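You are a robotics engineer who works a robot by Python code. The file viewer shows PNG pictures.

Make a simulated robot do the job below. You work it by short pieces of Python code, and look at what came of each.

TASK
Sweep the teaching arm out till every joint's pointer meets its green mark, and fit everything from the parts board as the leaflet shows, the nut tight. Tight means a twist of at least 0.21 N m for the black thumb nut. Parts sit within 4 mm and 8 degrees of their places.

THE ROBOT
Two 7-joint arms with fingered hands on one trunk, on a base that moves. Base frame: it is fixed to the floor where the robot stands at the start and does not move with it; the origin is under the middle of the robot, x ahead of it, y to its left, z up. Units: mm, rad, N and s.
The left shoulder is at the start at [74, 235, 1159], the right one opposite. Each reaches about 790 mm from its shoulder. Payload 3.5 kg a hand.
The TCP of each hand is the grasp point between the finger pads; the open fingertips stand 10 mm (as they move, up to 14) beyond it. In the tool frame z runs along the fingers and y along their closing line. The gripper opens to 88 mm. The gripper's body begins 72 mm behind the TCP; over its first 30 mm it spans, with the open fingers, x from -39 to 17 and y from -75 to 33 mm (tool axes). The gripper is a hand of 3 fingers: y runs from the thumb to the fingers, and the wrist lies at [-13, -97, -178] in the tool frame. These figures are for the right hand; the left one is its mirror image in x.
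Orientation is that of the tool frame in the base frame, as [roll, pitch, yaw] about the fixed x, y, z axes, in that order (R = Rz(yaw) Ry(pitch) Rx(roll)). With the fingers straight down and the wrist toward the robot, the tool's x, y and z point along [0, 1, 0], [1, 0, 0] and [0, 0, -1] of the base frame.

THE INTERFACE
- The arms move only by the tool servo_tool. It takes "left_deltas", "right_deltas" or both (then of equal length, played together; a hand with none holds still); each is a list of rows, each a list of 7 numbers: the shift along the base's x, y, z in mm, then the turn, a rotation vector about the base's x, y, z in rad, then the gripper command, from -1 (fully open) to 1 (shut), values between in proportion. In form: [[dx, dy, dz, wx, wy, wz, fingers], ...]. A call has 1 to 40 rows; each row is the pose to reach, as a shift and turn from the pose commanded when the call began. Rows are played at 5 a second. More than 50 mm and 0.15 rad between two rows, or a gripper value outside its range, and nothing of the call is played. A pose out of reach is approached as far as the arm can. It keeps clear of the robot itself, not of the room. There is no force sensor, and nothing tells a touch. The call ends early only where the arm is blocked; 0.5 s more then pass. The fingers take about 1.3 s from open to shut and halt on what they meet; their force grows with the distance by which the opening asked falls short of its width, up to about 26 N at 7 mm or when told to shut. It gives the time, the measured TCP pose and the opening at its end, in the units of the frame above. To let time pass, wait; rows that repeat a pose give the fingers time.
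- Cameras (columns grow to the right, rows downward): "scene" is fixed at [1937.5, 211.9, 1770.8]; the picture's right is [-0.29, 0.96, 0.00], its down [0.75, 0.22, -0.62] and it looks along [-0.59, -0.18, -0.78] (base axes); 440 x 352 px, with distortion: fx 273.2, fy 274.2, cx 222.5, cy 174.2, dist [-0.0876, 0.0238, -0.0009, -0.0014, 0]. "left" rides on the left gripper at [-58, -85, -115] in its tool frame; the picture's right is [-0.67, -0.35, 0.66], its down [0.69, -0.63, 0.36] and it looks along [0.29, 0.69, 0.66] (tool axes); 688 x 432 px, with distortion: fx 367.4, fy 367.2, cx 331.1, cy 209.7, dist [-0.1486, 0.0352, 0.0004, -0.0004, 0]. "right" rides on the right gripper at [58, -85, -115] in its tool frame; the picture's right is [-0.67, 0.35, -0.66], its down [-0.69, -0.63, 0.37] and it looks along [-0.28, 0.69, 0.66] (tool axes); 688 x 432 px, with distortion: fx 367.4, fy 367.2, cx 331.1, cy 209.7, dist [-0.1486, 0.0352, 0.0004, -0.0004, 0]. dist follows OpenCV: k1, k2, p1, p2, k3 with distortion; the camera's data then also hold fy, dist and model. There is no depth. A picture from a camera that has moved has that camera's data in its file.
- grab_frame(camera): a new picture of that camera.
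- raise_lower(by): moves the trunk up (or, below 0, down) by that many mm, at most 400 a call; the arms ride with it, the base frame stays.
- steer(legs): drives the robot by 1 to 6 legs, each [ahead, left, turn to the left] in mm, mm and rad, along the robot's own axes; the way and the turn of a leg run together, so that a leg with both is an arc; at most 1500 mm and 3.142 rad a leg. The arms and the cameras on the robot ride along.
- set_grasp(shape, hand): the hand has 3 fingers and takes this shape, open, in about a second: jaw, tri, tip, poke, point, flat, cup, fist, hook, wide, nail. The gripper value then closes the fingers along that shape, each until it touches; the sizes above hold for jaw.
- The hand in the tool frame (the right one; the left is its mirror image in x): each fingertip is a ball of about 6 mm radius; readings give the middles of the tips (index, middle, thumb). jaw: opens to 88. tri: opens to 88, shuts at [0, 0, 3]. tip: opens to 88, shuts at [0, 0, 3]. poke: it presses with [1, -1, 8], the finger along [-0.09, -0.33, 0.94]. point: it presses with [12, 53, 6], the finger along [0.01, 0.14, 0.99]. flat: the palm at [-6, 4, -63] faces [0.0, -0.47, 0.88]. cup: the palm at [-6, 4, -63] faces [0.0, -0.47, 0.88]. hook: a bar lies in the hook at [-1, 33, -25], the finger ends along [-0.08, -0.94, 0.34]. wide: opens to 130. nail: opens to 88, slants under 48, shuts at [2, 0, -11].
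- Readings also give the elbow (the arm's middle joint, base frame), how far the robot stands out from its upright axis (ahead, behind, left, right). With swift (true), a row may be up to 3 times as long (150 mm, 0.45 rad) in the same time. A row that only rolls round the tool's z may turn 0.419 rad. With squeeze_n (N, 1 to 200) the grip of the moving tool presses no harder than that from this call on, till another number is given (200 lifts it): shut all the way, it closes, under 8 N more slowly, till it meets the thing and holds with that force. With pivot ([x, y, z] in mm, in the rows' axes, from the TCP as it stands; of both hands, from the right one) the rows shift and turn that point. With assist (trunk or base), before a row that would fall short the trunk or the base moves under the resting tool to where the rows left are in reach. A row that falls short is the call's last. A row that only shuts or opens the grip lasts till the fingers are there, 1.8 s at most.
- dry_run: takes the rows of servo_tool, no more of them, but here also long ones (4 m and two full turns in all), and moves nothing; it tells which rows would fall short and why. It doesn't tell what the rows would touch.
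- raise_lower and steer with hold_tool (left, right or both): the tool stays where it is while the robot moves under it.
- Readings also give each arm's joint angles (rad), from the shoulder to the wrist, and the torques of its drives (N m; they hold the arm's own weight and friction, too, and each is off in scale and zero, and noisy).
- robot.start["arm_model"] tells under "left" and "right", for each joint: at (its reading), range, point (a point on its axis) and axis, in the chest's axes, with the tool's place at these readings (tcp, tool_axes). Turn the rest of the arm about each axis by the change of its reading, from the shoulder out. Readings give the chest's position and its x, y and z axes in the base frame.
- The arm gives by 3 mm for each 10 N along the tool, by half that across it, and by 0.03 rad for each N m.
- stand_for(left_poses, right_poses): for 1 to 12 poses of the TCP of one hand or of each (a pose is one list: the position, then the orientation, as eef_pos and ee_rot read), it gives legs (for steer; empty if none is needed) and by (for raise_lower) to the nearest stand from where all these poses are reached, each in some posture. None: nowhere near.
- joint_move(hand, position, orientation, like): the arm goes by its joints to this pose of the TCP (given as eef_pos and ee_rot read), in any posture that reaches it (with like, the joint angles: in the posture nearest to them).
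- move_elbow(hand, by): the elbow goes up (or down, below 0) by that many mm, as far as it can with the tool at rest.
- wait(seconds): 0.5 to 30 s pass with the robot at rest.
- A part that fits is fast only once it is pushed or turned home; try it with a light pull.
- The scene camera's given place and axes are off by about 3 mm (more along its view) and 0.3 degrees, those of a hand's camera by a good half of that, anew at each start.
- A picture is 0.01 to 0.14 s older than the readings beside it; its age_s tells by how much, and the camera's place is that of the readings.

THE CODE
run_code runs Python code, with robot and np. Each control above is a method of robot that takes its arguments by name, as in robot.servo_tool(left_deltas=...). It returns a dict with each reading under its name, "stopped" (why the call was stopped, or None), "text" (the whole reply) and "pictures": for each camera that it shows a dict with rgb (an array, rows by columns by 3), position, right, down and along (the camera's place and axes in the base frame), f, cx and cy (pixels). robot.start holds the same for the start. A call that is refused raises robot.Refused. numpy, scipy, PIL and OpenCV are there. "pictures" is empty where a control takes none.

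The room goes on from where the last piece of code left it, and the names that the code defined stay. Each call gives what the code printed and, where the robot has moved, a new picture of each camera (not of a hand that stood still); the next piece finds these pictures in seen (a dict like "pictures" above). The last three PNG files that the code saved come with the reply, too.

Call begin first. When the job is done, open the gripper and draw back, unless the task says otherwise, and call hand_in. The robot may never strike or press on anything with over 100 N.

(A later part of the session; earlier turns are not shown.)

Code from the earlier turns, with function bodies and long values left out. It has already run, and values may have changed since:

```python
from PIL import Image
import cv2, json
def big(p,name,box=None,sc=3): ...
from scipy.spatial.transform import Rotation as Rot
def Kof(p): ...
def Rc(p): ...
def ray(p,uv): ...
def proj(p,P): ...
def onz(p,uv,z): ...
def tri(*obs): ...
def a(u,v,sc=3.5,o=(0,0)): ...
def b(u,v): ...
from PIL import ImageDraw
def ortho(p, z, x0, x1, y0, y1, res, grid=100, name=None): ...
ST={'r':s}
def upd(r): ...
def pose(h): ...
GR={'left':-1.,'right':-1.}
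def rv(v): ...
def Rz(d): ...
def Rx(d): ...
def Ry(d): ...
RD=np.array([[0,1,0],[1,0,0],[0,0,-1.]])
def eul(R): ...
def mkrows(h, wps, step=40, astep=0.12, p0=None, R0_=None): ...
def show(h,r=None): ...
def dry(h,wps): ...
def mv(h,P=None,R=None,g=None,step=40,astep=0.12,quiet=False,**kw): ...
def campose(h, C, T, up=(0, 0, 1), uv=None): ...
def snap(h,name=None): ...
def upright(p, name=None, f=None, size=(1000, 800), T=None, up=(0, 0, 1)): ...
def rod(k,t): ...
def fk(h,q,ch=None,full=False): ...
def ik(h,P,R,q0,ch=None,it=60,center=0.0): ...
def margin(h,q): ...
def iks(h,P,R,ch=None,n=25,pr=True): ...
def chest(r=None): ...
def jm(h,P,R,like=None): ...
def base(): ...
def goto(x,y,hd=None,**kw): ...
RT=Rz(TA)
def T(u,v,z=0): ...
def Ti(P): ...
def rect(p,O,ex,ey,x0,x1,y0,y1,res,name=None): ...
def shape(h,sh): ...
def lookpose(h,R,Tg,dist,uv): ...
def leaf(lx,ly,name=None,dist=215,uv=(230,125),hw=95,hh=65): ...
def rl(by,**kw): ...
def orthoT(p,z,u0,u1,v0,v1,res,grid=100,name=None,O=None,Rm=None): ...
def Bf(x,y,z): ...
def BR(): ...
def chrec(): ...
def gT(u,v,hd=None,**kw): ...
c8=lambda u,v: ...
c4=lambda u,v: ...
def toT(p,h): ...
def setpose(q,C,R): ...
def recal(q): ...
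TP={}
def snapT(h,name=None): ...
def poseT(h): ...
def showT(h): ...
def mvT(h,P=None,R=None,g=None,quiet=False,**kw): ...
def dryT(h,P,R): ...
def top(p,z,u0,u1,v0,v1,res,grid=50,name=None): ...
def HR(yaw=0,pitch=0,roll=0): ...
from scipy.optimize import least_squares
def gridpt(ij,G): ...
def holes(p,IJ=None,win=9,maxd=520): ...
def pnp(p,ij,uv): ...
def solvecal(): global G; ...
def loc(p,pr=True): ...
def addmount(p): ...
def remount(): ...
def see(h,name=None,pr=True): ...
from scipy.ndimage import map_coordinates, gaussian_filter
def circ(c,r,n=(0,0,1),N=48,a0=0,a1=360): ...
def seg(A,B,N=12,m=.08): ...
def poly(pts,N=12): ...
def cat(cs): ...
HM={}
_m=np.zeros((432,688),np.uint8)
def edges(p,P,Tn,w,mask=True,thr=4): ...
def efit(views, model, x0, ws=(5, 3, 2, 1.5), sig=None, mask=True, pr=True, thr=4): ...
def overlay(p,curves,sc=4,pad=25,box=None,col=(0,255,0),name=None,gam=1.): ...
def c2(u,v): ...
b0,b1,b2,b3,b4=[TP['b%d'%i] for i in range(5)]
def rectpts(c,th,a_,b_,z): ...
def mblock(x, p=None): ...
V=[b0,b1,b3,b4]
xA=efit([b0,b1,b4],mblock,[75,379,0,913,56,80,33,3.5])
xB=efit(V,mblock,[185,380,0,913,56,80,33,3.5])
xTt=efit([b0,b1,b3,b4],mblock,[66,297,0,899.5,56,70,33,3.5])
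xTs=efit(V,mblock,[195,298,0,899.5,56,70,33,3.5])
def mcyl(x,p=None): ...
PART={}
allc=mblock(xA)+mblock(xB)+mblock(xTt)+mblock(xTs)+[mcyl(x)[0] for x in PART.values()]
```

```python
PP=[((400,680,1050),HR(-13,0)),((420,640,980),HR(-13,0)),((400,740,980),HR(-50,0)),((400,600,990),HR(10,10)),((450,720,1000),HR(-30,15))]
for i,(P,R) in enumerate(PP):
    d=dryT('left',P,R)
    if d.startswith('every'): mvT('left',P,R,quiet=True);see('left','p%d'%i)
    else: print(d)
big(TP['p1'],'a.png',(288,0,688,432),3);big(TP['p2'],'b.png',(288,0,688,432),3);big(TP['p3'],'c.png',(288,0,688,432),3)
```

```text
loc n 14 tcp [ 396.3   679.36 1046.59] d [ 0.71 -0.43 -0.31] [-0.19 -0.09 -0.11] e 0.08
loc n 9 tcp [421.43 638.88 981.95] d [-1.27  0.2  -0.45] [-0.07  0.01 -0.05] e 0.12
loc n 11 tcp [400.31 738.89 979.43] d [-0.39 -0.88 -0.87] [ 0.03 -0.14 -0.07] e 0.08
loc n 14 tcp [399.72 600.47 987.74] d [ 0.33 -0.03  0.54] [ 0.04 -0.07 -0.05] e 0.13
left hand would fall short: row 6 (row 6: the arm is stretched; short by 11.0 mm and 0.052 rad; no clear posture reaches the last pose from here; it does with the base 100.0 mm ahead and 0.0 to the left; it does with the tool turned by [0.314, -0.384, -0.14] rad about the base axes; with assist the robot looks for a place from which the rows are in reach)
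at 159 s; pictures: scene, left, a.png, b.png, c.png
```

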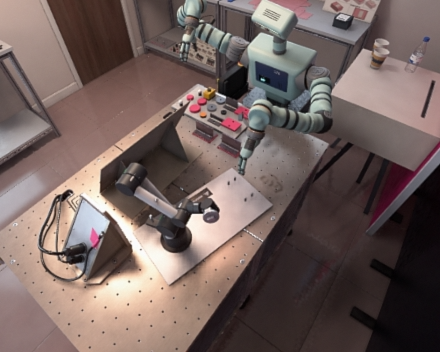

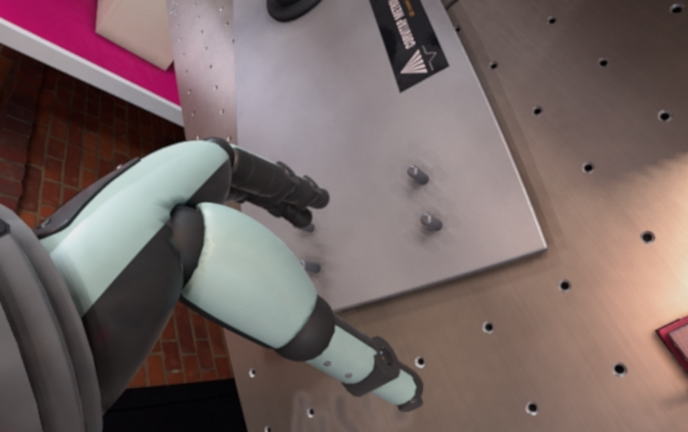

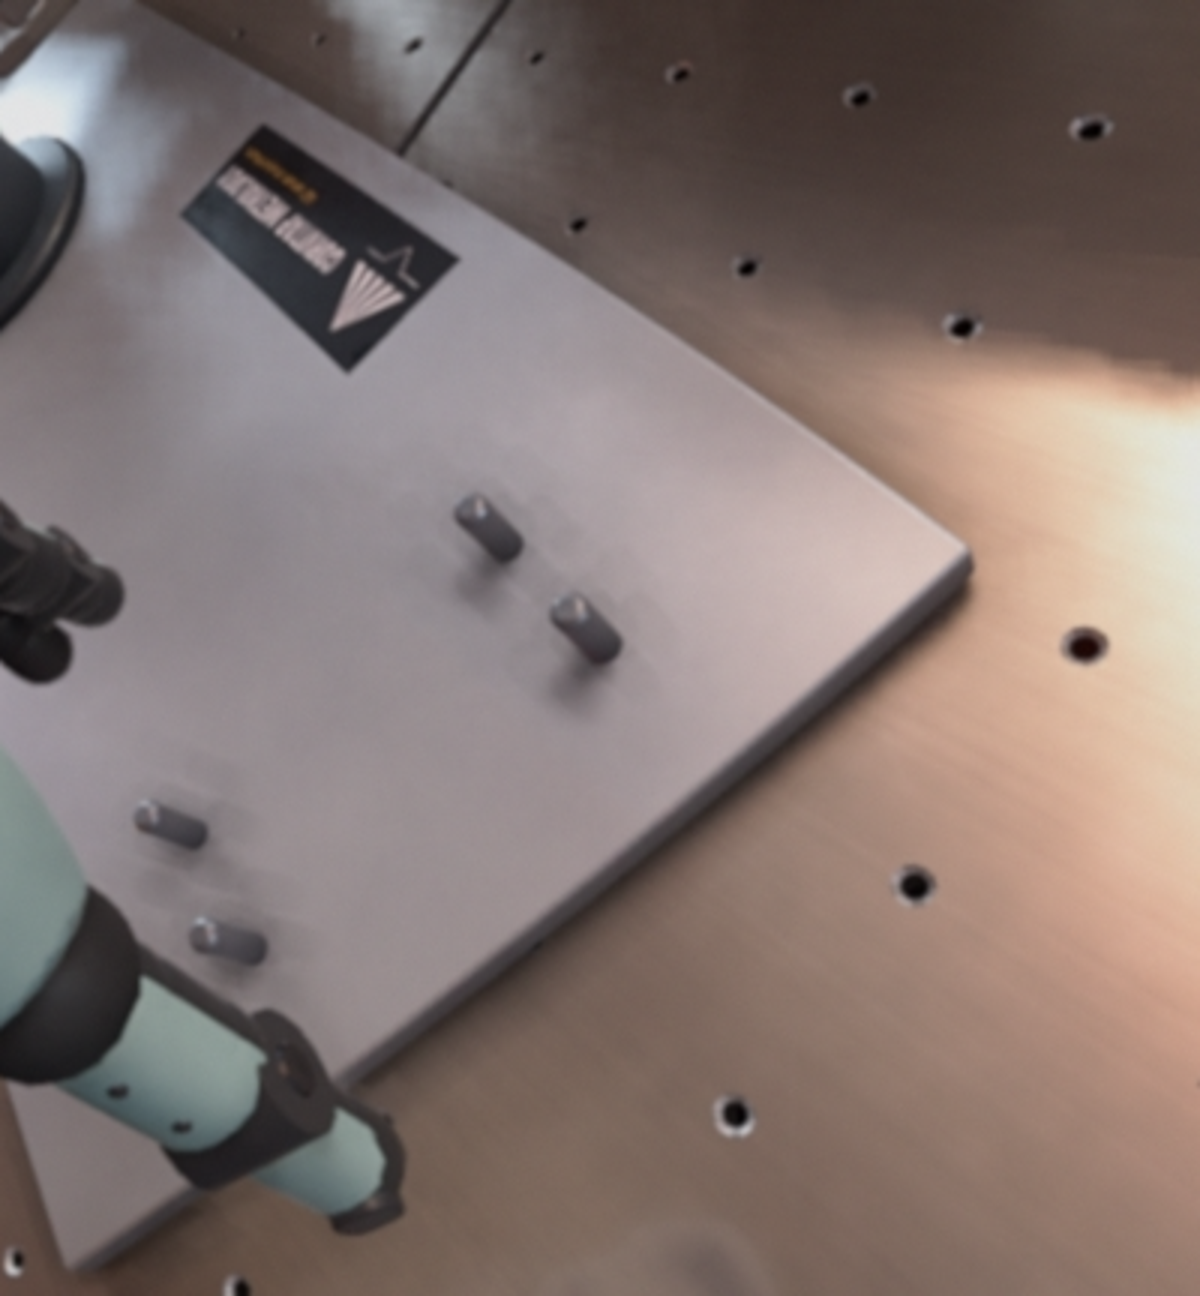

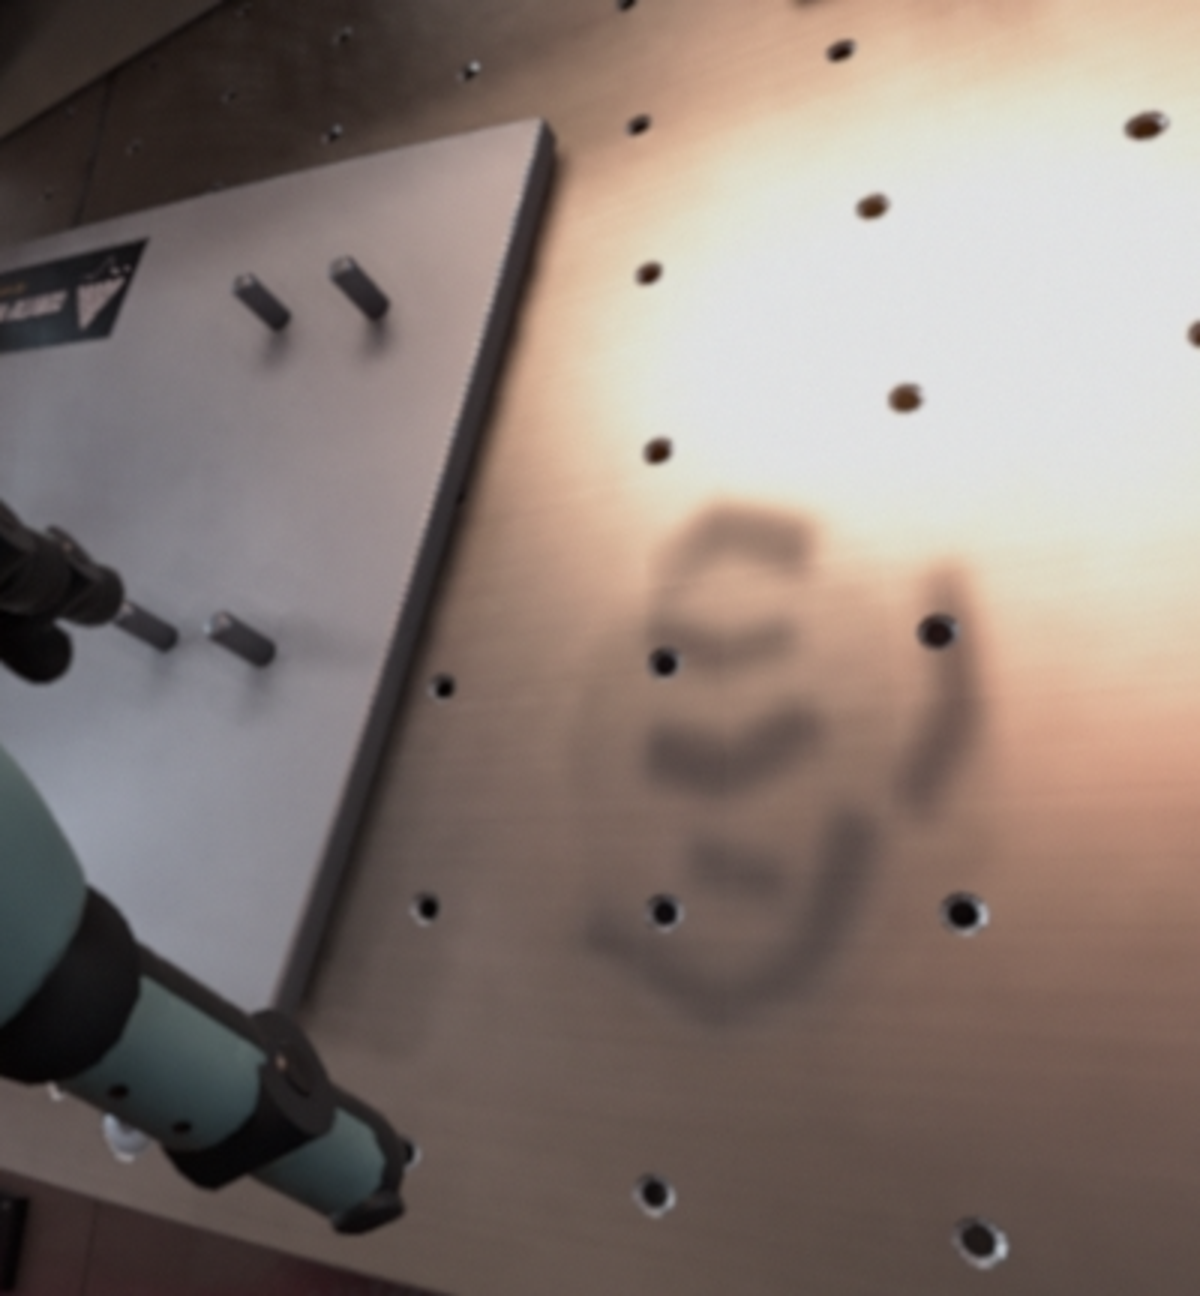

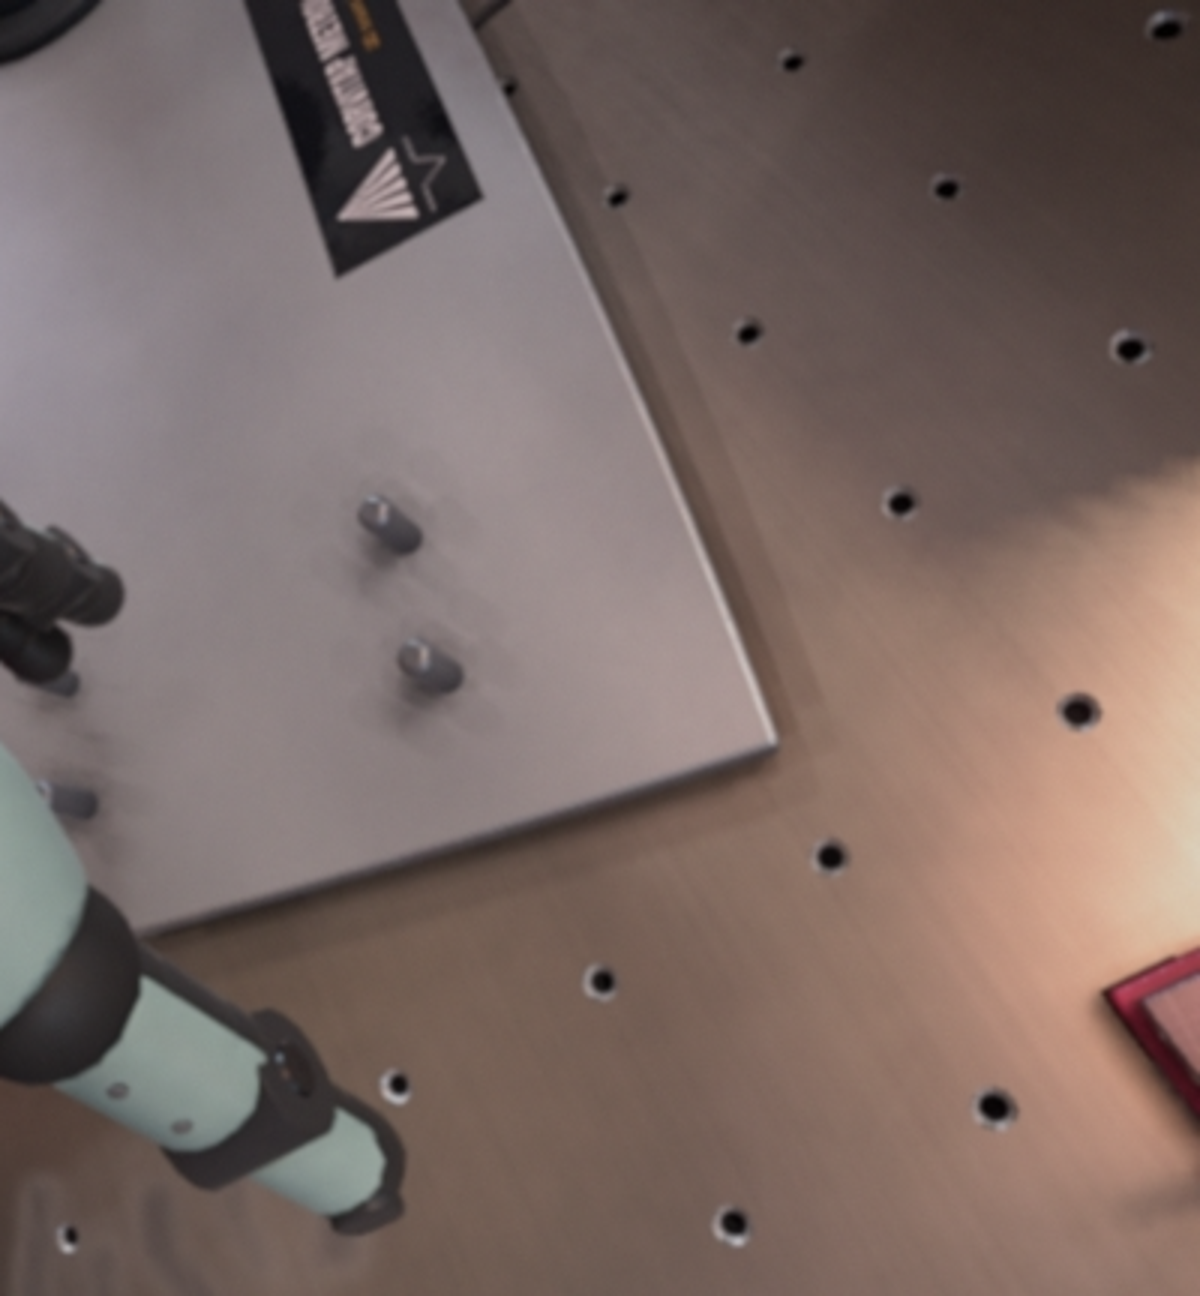

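```python
def cylsil(p,A,B,r,N=8,m=.1):
    A=np.array(A,float);B=np.array(B,float);ax=(B-A)/np.linalg.norm(B-A);d=(A+B)/2-p['position'];d-=ax*(d@ax);D=np.linalg.norm(d);d/=D
    e=np.cross(ax,d);sn=r/D;cs=np.sqrt(1-sn*sn)
    return [seg(A+r*(sg*cs*e-sn*d),B+r*(sg*cs*e-sn*d),N,m) for sg in(1,-1)]
def arc(p,c,ax,r,near=True,half=75,N=8):
    c=np.array(c,float);ax=np.array(ax,float);d=p['position']-c;d-=ax*(d@ax);d/=np.linalg.norm(d)
    if not near:d=-d
    e=np.cross(ax,d);t=np.radians(np.linspace(-half,half,N))[:,None]
    return c+r*(np.cos(t)*d+np.sin(t)*e),-np.sin(t)*d+np.cos(t)*e
Z=np.array([0,0,1.])
p0,p1,p2,p3=[TP['p%d'%i] for i in range(4)]
c3=lambda u,v:a(u,v,3,(288,0))
for o in [[(p1,c3(972,552)),(p2,c3(541,118)),(p3,c3(776,743))],[(p1,c3(347,372)),(p2,c3(110,337)),(p3,c3(337,277))],[(p1,c3(458,259)),(p2,c3(148,239)),(p3,c3(483,198))],[(p1,c3(570,612)),(p2,c3(343,267)),(p3,c3(415,659))],[(p1,c3(472,510)),(p2,c3(246,284)),(p3,c3(375,513))],[(p1,c3(206,935)),(p2,c3(222,626))],[(p1,c3(605,648)),(p2,c3(377,308)),(p3,c3(446,678))]]: print(*tri(*o))
print(onz(p1,c3(150,815),912),onz(p1,c3(75,1272),892),onz(p1,c3(182,214),892),onz(p1,c3(264,124),892))
```

```text
[386.89 528.43 891.09] [0.36 0.43 0.07]
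[540.89 547.37 892.53] [0.5  0.66 0.17]
[531.83 507.53 891.93] [0.37 0.21 0.17]
[433.26 576.24 911.01] [0.38 0.5  0.13]
[466.56 567.96 910.41] [0.38 0.72 0.36]
[457.13 673.06 910.16] [0.35 0.35]
[433.48 576.41 892.55] [0.15 0.07 0.09]
[489.03 664.14 912.  ] [441.38 758.72 892.  ] [656.49 518.87 892.  ] [646.56 479.26 892.  ]
at 159 s; pictures: none, as the robot has not moved
```

```python
def plate(x,p=None): # corner u,v,theta,z,L,W, label x0,y0,x1,y1
    R=Rz(x[2]);O=np.array([x[0],x[1],x[3]]);F=lambda a_,b_:O+R@np.array([a_,b_,0])
    return [seg(F(0,0),F(400,0),40),seg(F(0,0),F(0,x[4]),30),seg(F(0,x[4]),F(400,x[4]),30)]+poly([F(x[5],x[6]),F(x[7],x[6]),F(x[7],x[8]),F(x[5],x[8])],12)
VP=[p0,p1,p2,p3,TP['cr0'],TP['cr4'],TP['cl2'],TP['cl0']]
xP=efit(VP,plate,[386.9,528.4,-13.7,892,237,146,14,264,55])
def pins(x,p): # centre u,v,theta,sep,r,halfgap
    R=Rz(x[2]);o=[]
    for sy in(-1,1):
        for sx in(-1,1):
            c=np.array([x[0],x[1],892.])+R@np.array([sx*x[3]/2,sy*x[5],0])
            o+=cylsil(p,c,c+Z*17,x[4],6)+[arc(p,c,Z,x[4],N=5)]
    return o
xN=efit(VP,pins,[461.7,620.5,-13.8,34,4,50],ws=(2,1.5,1.5))
for v in VP[:4]: efit([v],pins,xN,ws=(1.5,1.5),sig=[5,5,.01,.01,.3,.01])
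overlay(p1,pins(xN,p1)+plate(xP),sc=3.5,box=(288,0,688,432),name='a.png')
overlay(p1,pins(xN,p1),sc=8,name='b.png');
```

```text
fit [386.47 527.99 -13.66 891.83 239.82 146.23  14.24 266.15  55.72] n 820 med 0.16 in 0.97
fit [462.3  620.78 -13.67  34.06   3.66  50.02] n 416 med 0.25 in 0.96
fit [462.46 620.74 -13.67  34.06   3.71  50.02] n 68 med 0.16 in 0.96
fit [462.59 620.72 -13.67  34.06   3.74  50.02] n 68 med 0.19 in 1.00
fit [462.36 620.36 -13.68  34.06   3.66  50.02] n 68 med 0.10 in 1.00
fit [462.52 621.   -13.67  34.06   3.79  50.02] n 41 med 0.19 in 0.85
at 159 s; pictures: a.png, b.png
```

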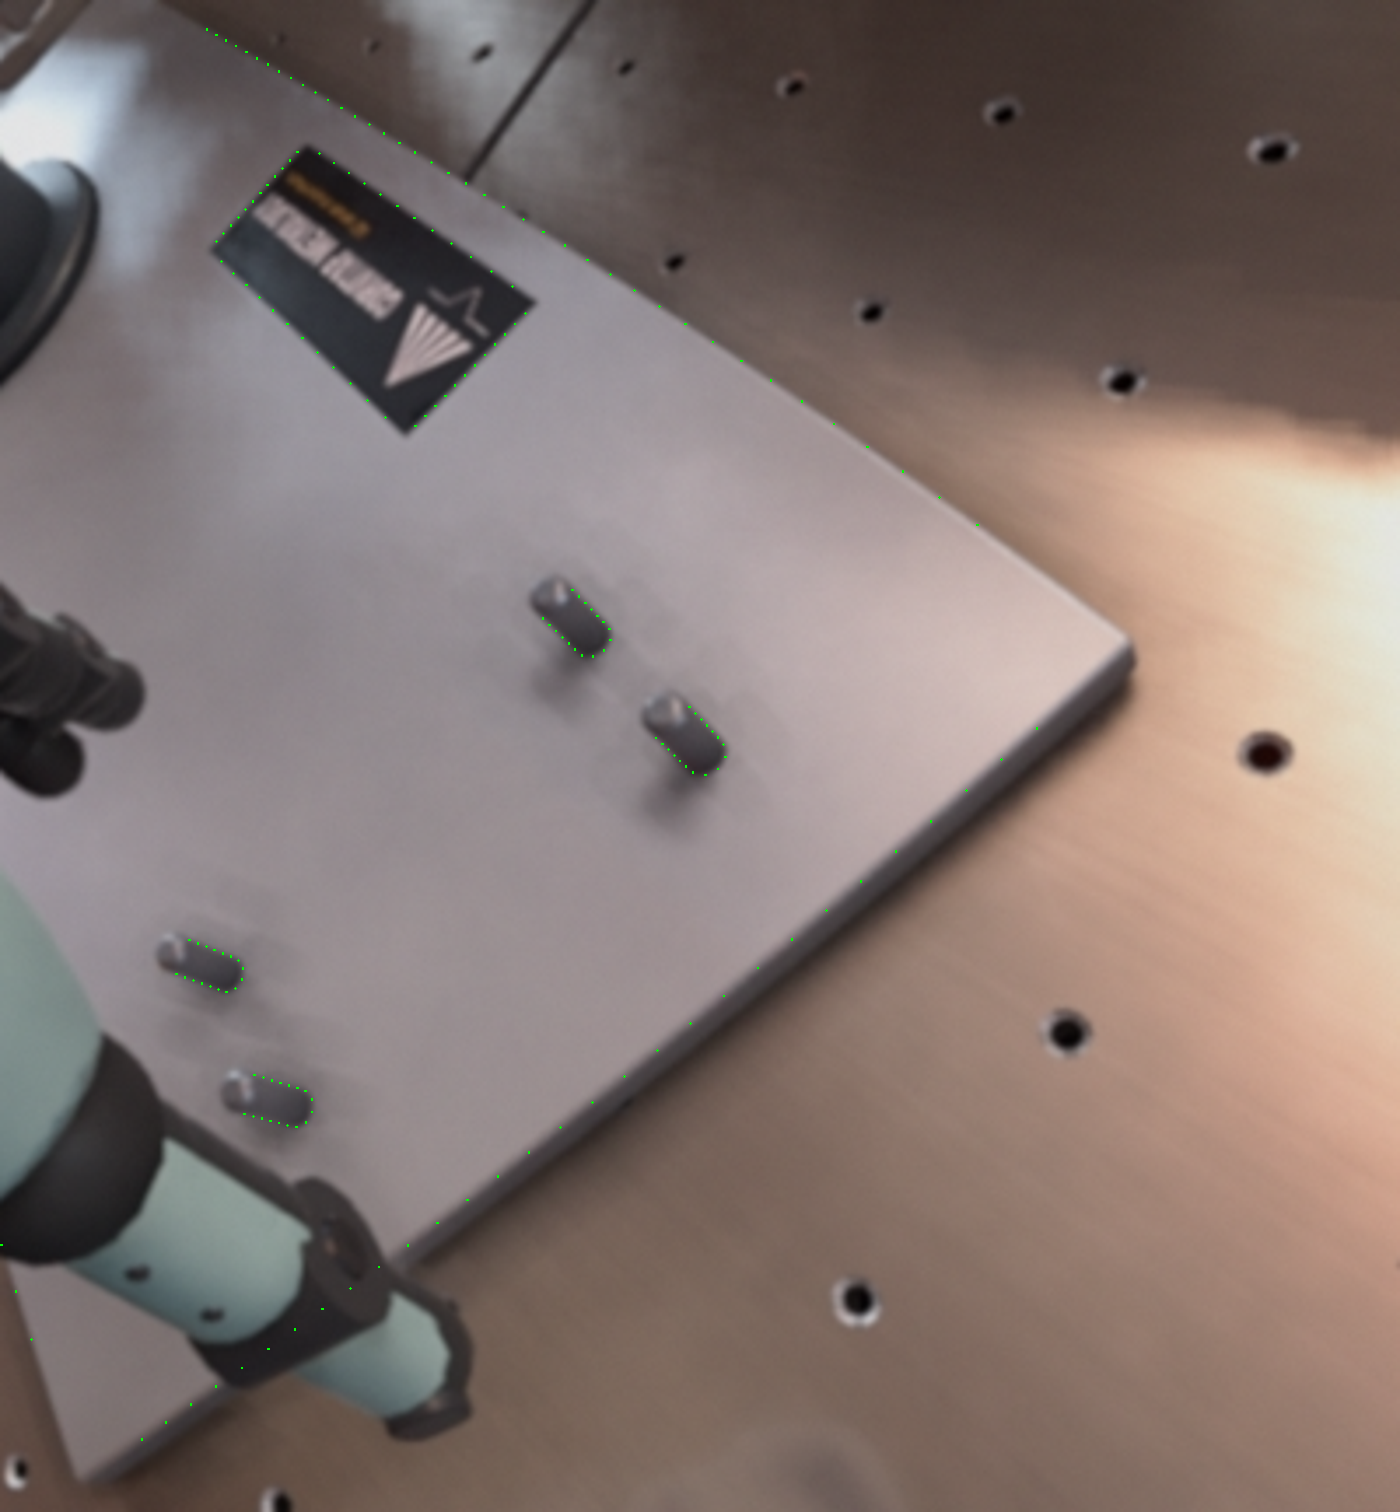

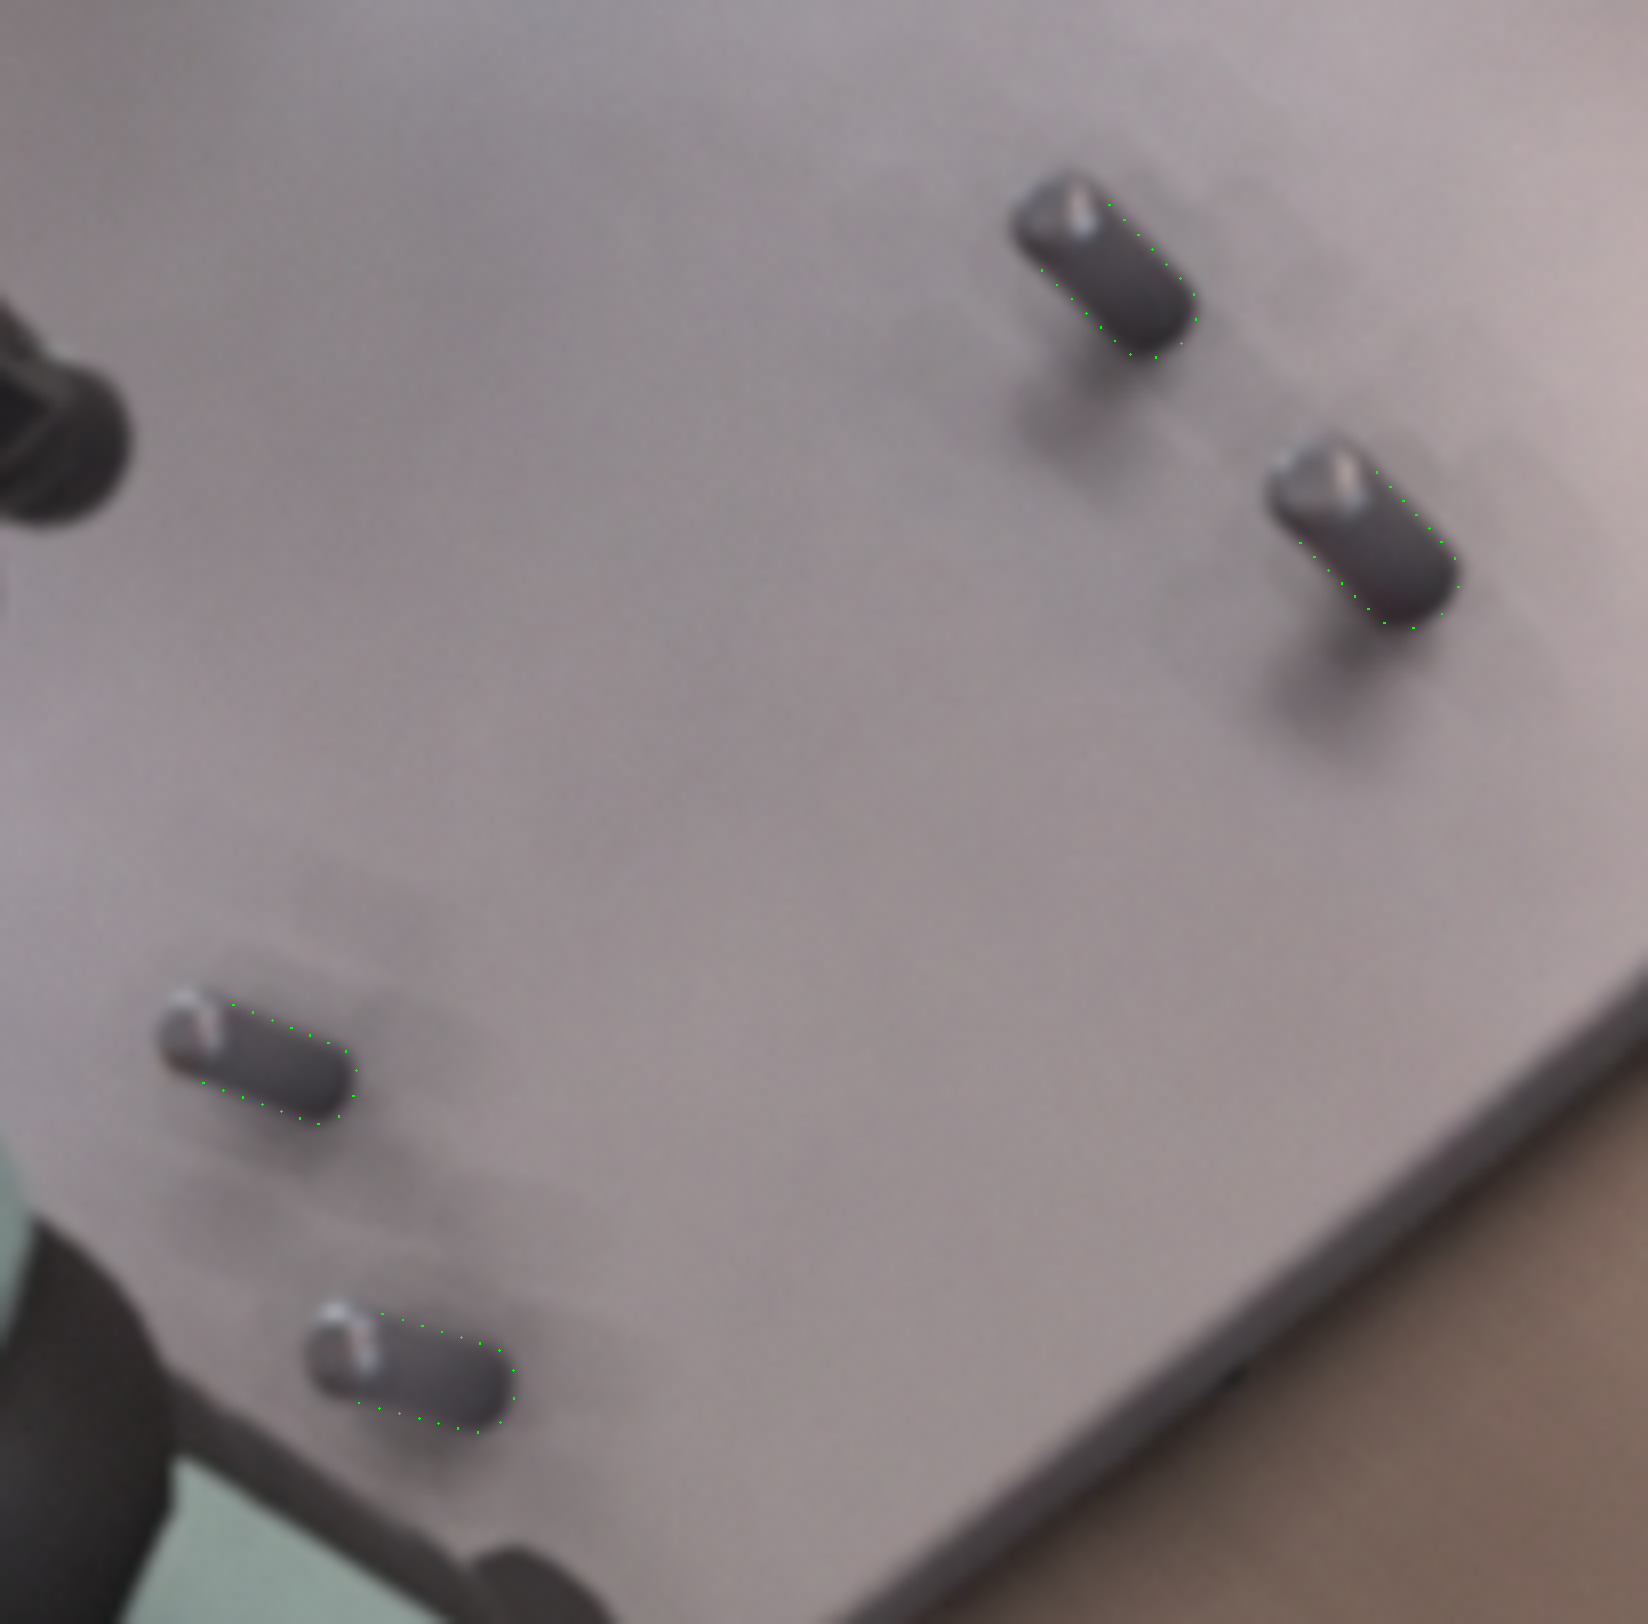

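```python
CMD={}
def sync(h=None):
    for k in ([h] if h else ['left','right']): CMD[k]=poseT(k)
sync()
def go(h,P=None,R=None,g=None,step=40,astep=.12,hold=0,quiet=False,wps=None,**kw):
    P0,R0_=CMD[h];wps=wps or [(P,R,g)]
    w=[(None if P is None else T(*P),None if R is None else RT@R,g) for P,R,g in wps]
    rows,gp=mkrows(h,w,step,astep,T(*P0),RT@R0_);rows+=[rows[-1]]*hold
    assert len(rows)<=40,len(rows)
    r=upd(robot.servo_tool(**{h+'_deltas':rows},**kw));GR[h]=gp
    CMD[h]=(P0+RT.T@np.array(rows[-1][:3]),RT.T@rv(rows[-1][3:6])@RT@R0_)
    if r['stopped']: print('!!',r['stopped']);sync(h)
    if not quiet: rep(h)
    return r
def rep(h):
    r=ST['r'];P,R=poseT(h);print(h[0],'t',r['time'],P,'err',P-CMD[h][0],np.degrees(Rot.from_matrix(R@CMD[h][1].T).as_rotvec()).round(1),'w',r[h+'_grip_width'],'q',np.array(r[h+'_joint angles']))
def rel(h,d,w=(0,0,0),**kw): return go(h,CMD[h][0]+np.array(d,float),rv(np.radians(w))@CMD[h][1],**kw)
def gw(w): return float(np.clip(1-w/44.,-1,1))
def dryT(h,P,R):
    rows,_=mkrows(h,[(T(*P),RT@R,None)],40,.12,T(*CMD[h][0]),RT@CMD[h][1])
    return robot.dry_run(**{h+'_deltas':rows[:40]})['text'].split('\n')[0]
_rl=rl
def rl(by,**kw):
    r=_rl(by,**kw);sync();return r
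_gT=gT
def gT(u,v,hd=None,**kw):
    r=_gT(u,v,hd,**kw);sync();return r
def fix(h,name=None,pr=True):
    p=see(h,name,pr);CMD[h]=p['ttrue'];return p
PW=Rz(-13.67);PINS={'near':np.array([462.4,620.7,892])+PW@[0,-50,0],'far':np.array([462.4,620.7,892])+PW@[0,50,0]}
go('left',(260,480,1020),HR(0))
go('left',(184.8,379.7,960),HR(0.45),gw(78))
p=fix('left','g1');x=efit([p],mblock,xB,sig=[5,5,2,.01,.01,.01,.01,.01]);big(p,'a.png',(250,0,688,432),3)
```

```text
l t 161.2 [ 260.41  480.53 1021.1 ] err [0.41 0.53 1.1 ] [0.2 0.3 0. ] w 87.6 q [ 1.75  0.93 -0.93  1.98  1.93 -2.17  2.09]
l t 162.6 [186.41 380.9  960.4 ] err [1.61 1.2  0.4 ] [ 0.2  0.3 -0.4] w 79.0 q [ 1.88  0.66 -1.19  2.08  1.91 -2.2   2.53]
loc n 6 tcp [186.29 380.97 960.51] d [-0.12  0.07  0.11] [-0.06  0.    0.  ] e 0.05
fit [184.68 379.73   0.39 913.37  57.78  80.12  34.01   4.39] n 66 med 0.12 in 1.00
at 163 s; pictures: scene, left, a.png
```

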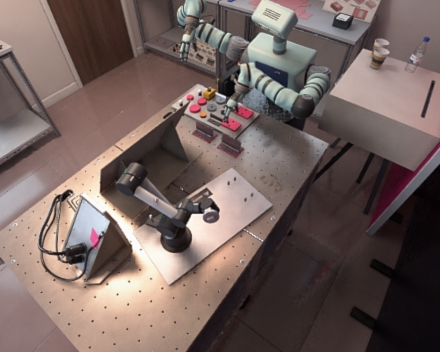

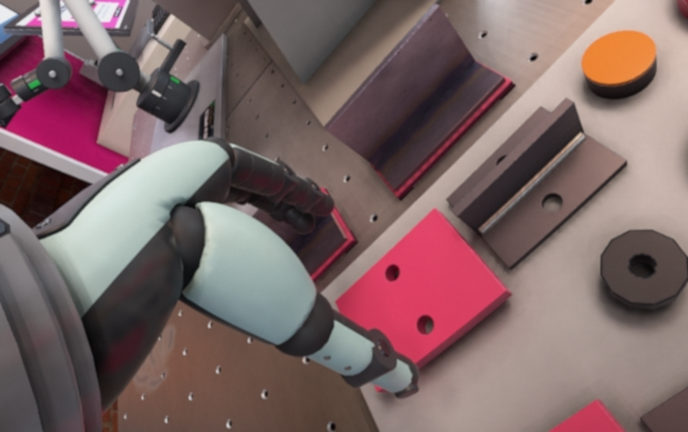

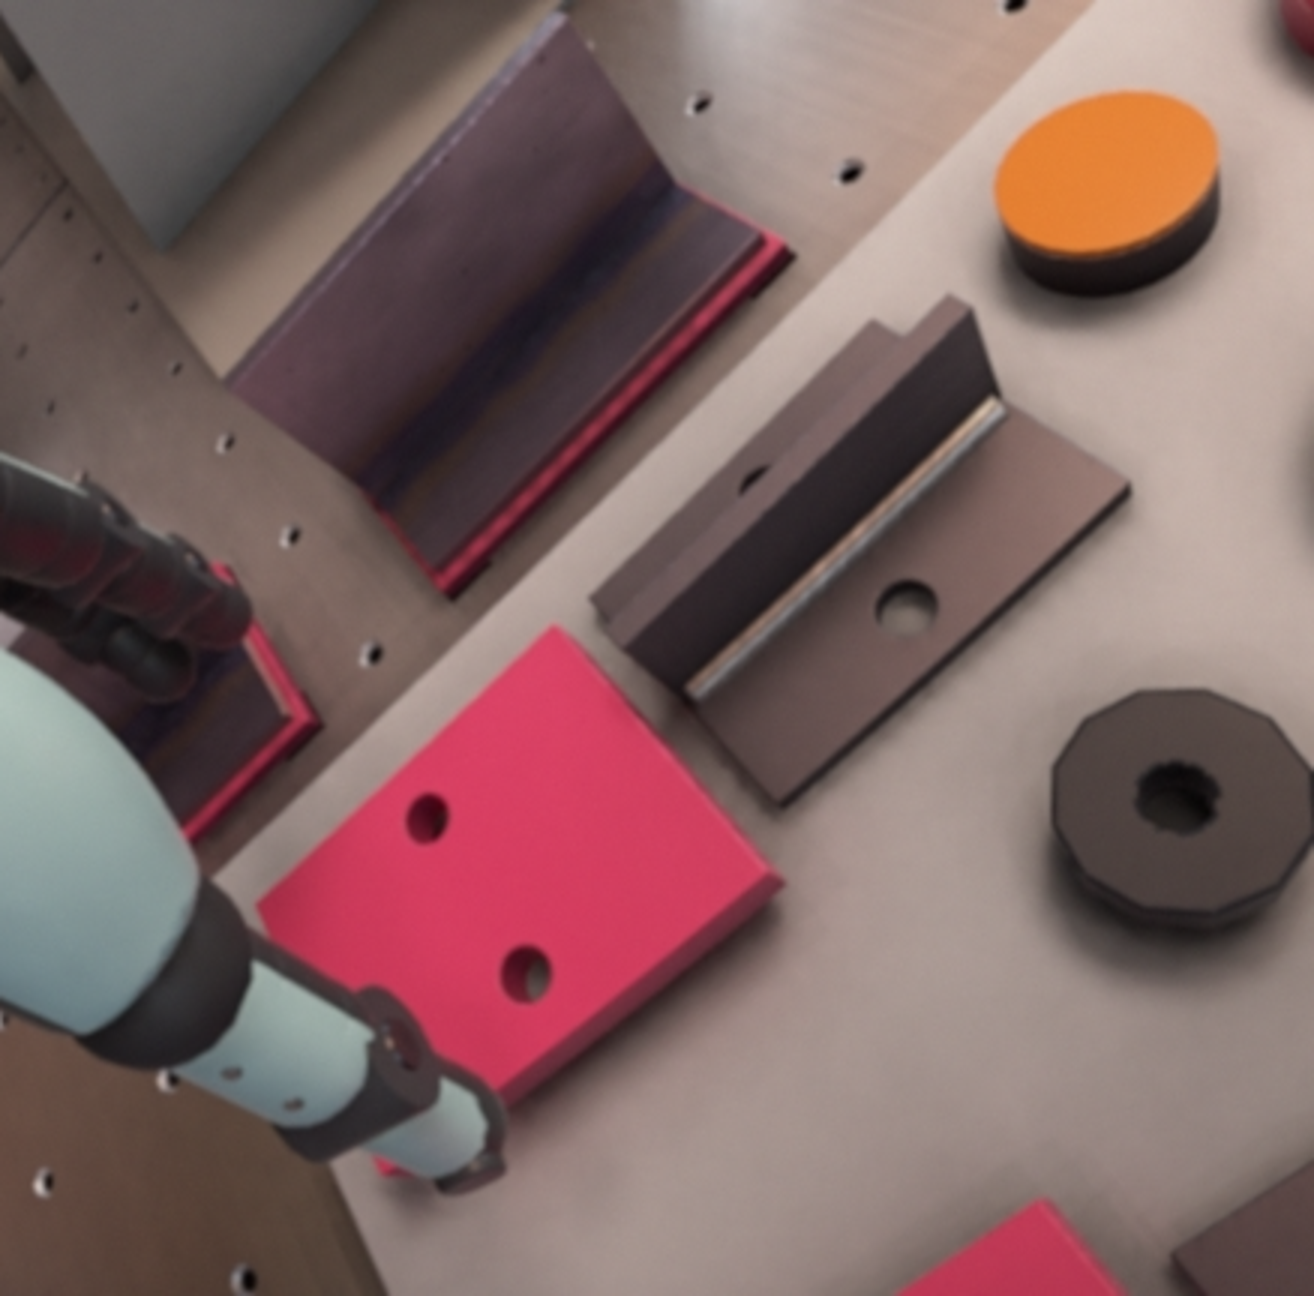

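```python
def bot(x,p):
    c=rectpts(xB[:2],xB[2],58,80,x[0]);return [seg(c[3],c[0],30)]
efit([p],bot,[903],ws=(2,1.5))
def brd(x,p): return poly(rectpts(x[:2],x[2],x[4],x[5],x[3]),40)
xBd=efit([b0,b1,b2,b3,b4,p],brd,[132,240,.4,896,214,400],ws=(8,4,2,1.5))
def mT(x,p):
    R=Rz(x[2]);c=np.array([x[0],x[1],0.]);
    return poly(rectpts(x[:2],x[2],x[4],x[5],x[3]))+[circ(c+R@[sg*17,0,x[3]],4.6,N=16) for sg in(1,-1)]+poly(rectpts(x[:2],x[2],x[7],x[8],x[6]))
xTs=efit([b0,b1,b3,b4,p],mT,[195.4,298.2,.5,900,54,72,928,5,68],ws=(2,1.5,1))
xTt=efit([b0,b1,b3,b4],mT,[65.6,296.8,.5,900,54,72,948,5,68],ws=(2,1.5,1))
overlay(p,mT(xTs,p)+bot([903],p),sc=5,name='a.png')
go('left',(184.8,379.7,912.5),HR(0.45),step=15)
p=fix('left','g2');print(ST['r']['left_fingertips'])
```

```text
fit [903.78] n 23 med 0.07 in 1.00
fit [130.83 239.52   0.39 895.21 219.47 399.48] n 470 med 0.11 in 0.89
fit [195.4  298.03   0.37 900.16  53.84  71.9  925.99   4.86  72.02] n 551 med 0.16 in 0.79
fit [ 65.57 296.79   0.56 900.39  54.08  72.06 948.26   4.35  71.86] n 393 med 0.29 in 0.79
l t 163.8 [185.51 380.46 912.9 ] err [0.71 0.76 0.4 ] [0.1 0.  0.1] w 78.9 q [ 1.78  0.62 -1.24  2.11  1.77 -2.19  2.58]
loc: no holes
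[[-5.5, 45.2, 4.3], [8.9, 44.8, 2.9], [-0.5, -44.8, 3.2]]
at 164 s; pictures: scene, left, a.png
```

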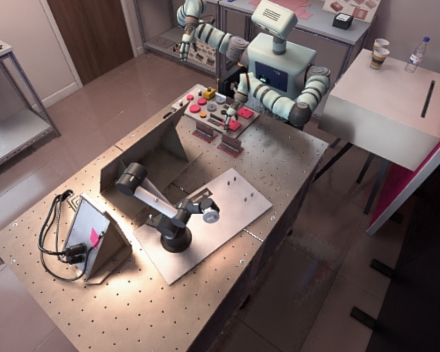

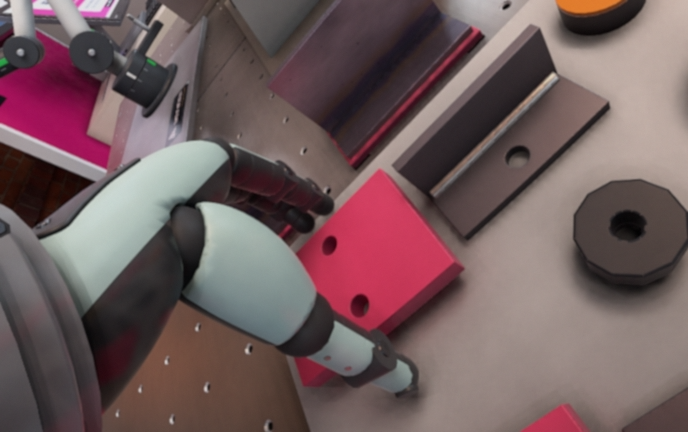

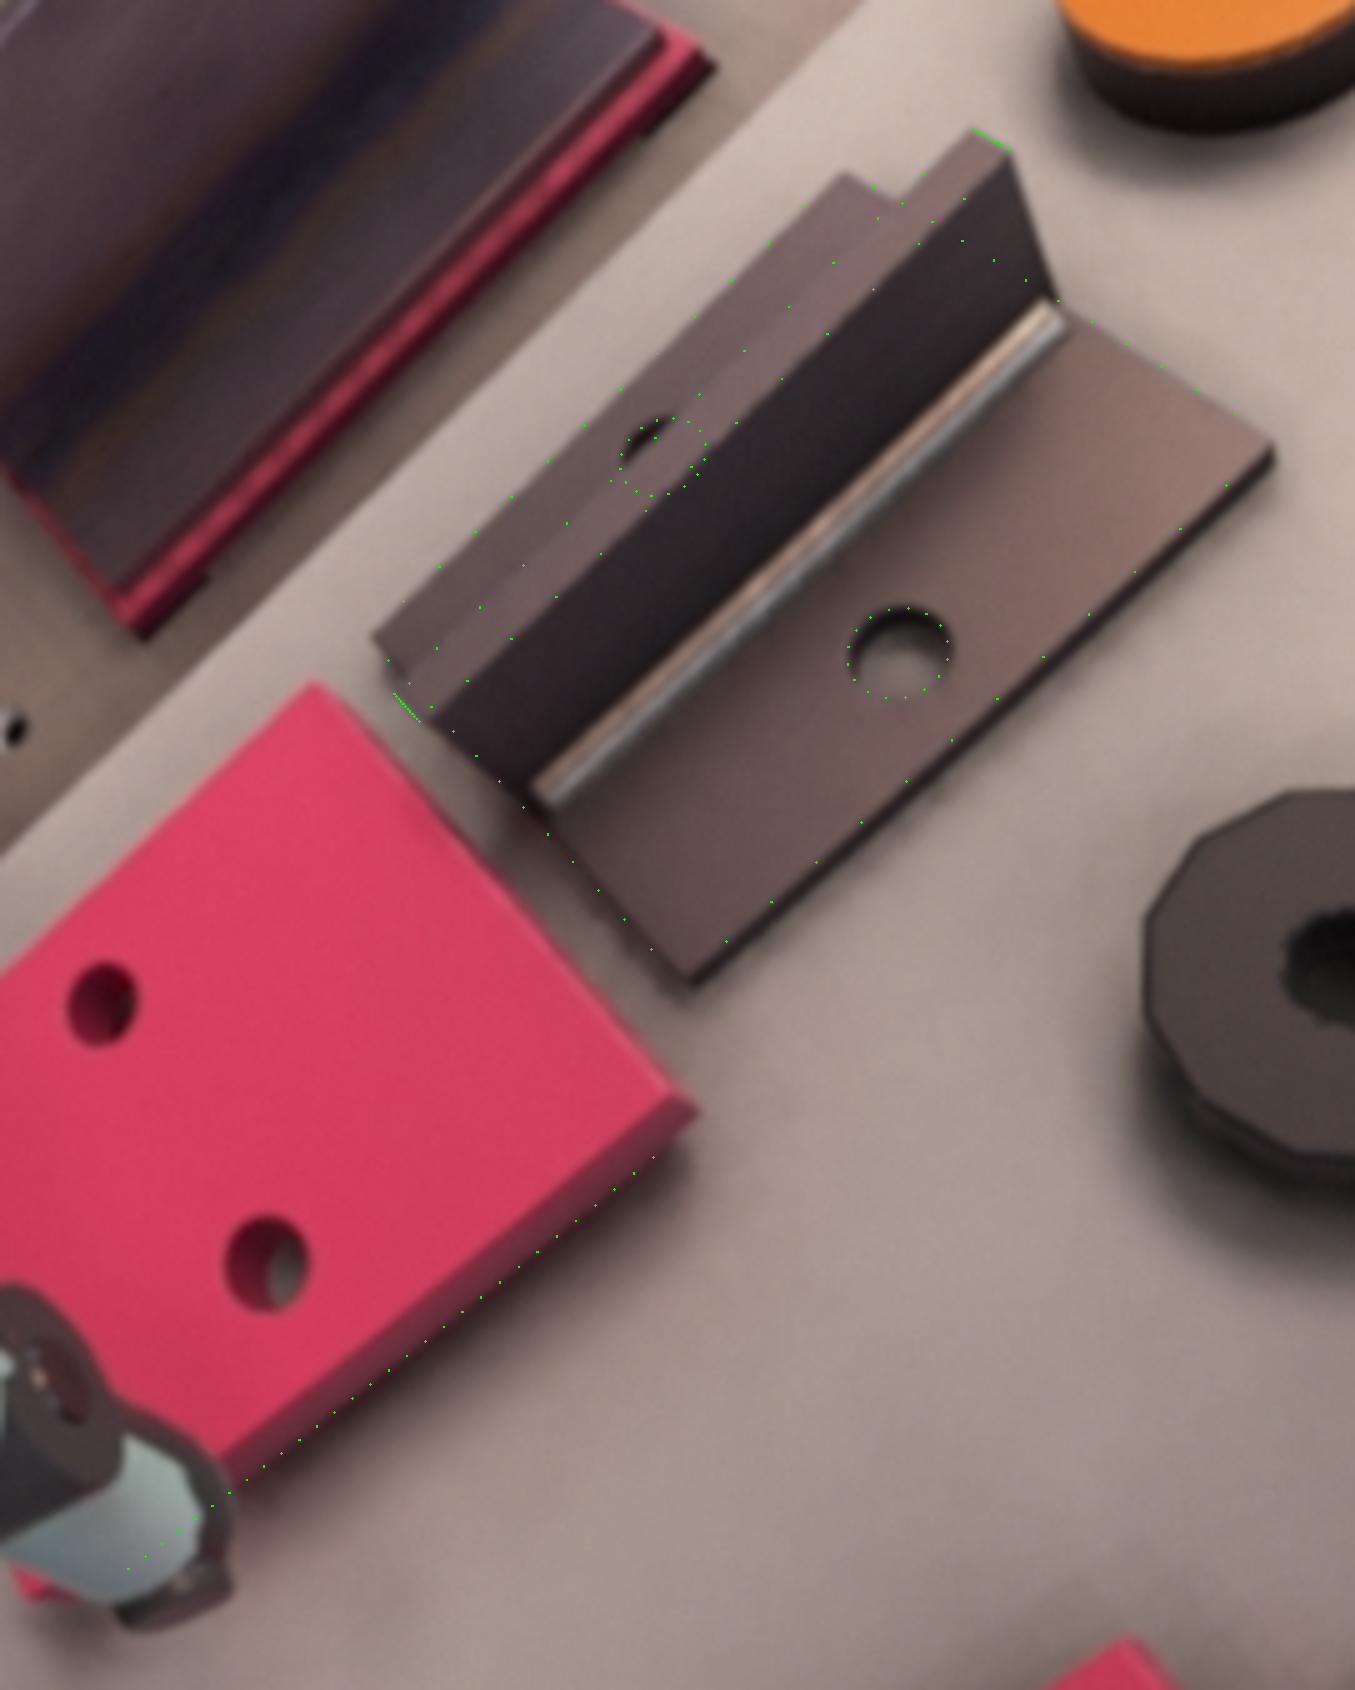

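```python
go('left',g=gw(64));go('left',g=1,squeeze_n=15);print(ST['r']['left_fingertips'])
rel('left',(0,0,25),step=8)
p=see('left','g3');print(ST['r']['left_fingertips'])
# object pose in tool frame
def inhand(p,curves_fn,P0,R0_,sig=(3,3,3,4,4,4),mask=False,ws=(5,3,2,1.5),pr=True):
    # curves_fn(P,R,p) -> curves for object pose in T frame; returns pose in T
    def m(x,p): return curves_fn(P0+x[:3],rv(np.radians(x[3:]))@R0_,p)
    x=efit([p] if isinstance(p,dict) else p,m,np.zeros(6),sig=sig,mask=mask,ws=ws,pr=pr)
    return P0+x[:3],rv(np.radians(x[3:]))@R0_
def tf(cs,P,R): return [(P+c[0]@R.T,c[1]@R.T) for c in cs]
def cblock(P,R,p): # origin top centre
    c=rectpts((0,0),0,58,80,0);cb=rectpts((0,0),0,58,80,-10)
    return tf(poly(c,16)+[circ((sg*17,0,0),4.5,N=16) for sg in(1,-1)]+[seg(cb[3],cb[0],16)],P,R)
def ang(R): return np.degrees(Rot.from_matrix(R).as_euler('xyz'))
Pt,Rt=p['ttrue'];P,R=inhand(p,cblock,Pt+[0,0,.5],Rt@RD.T,mask=True)
print(Rt.T@(P-Pt),ang(R));overlay(p,cblock(P,R,p),sc=5,name='a.png')
```

```text
l t 165.7 [186.44 379.1  912.9 ] err [ 0.94 -1.36  0.  ] [ 0.  -0.1 -0. ] w 64.8 q [ 1.78  0.62 -1.24  2.1   1.77 -2.18  2.57]
l t 166.9 [186.31 379.16 912.8 ] err [ 0.81 -1.3  -0.1 ] [ 0.  -0.1 -0. ] w 52.5 q [ 1.78  0.62 -1.24  2.1   1.77 -2.18  2.57]
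[[-5.2, 30.8, 2.1], [9.0, 31.8, 3.0], [0.0, -33.8, 3.0]]
l t 168.1 [185.08 381.05 939.  ] err [-0.43  0.59  1.1 ] [-0.2 -0.1 -0.1] w 51.1 q [ 1.83  0.64 -1.21  2.1   1.85 -2.2   2.57]
loc n 3 tcp [183.92 379.39 938.21] d [-1.15 -1.66 -0.79] [ 0.07  0.02 -0.01] e 0.05
[[-4.9, 31.2, 4.7], [8.8, 32.3, 3.7], [0.0, -33.8, 3.0]]
fit [-3.4  -1.32  2.83  1.03  1.94  0.92] n 76 med 0.23 in 0.84
[-1.29 -3.41 -3.33] [1.08 1.94 1.4 ]
at 168 s; pictures: scene, left, a.png
```

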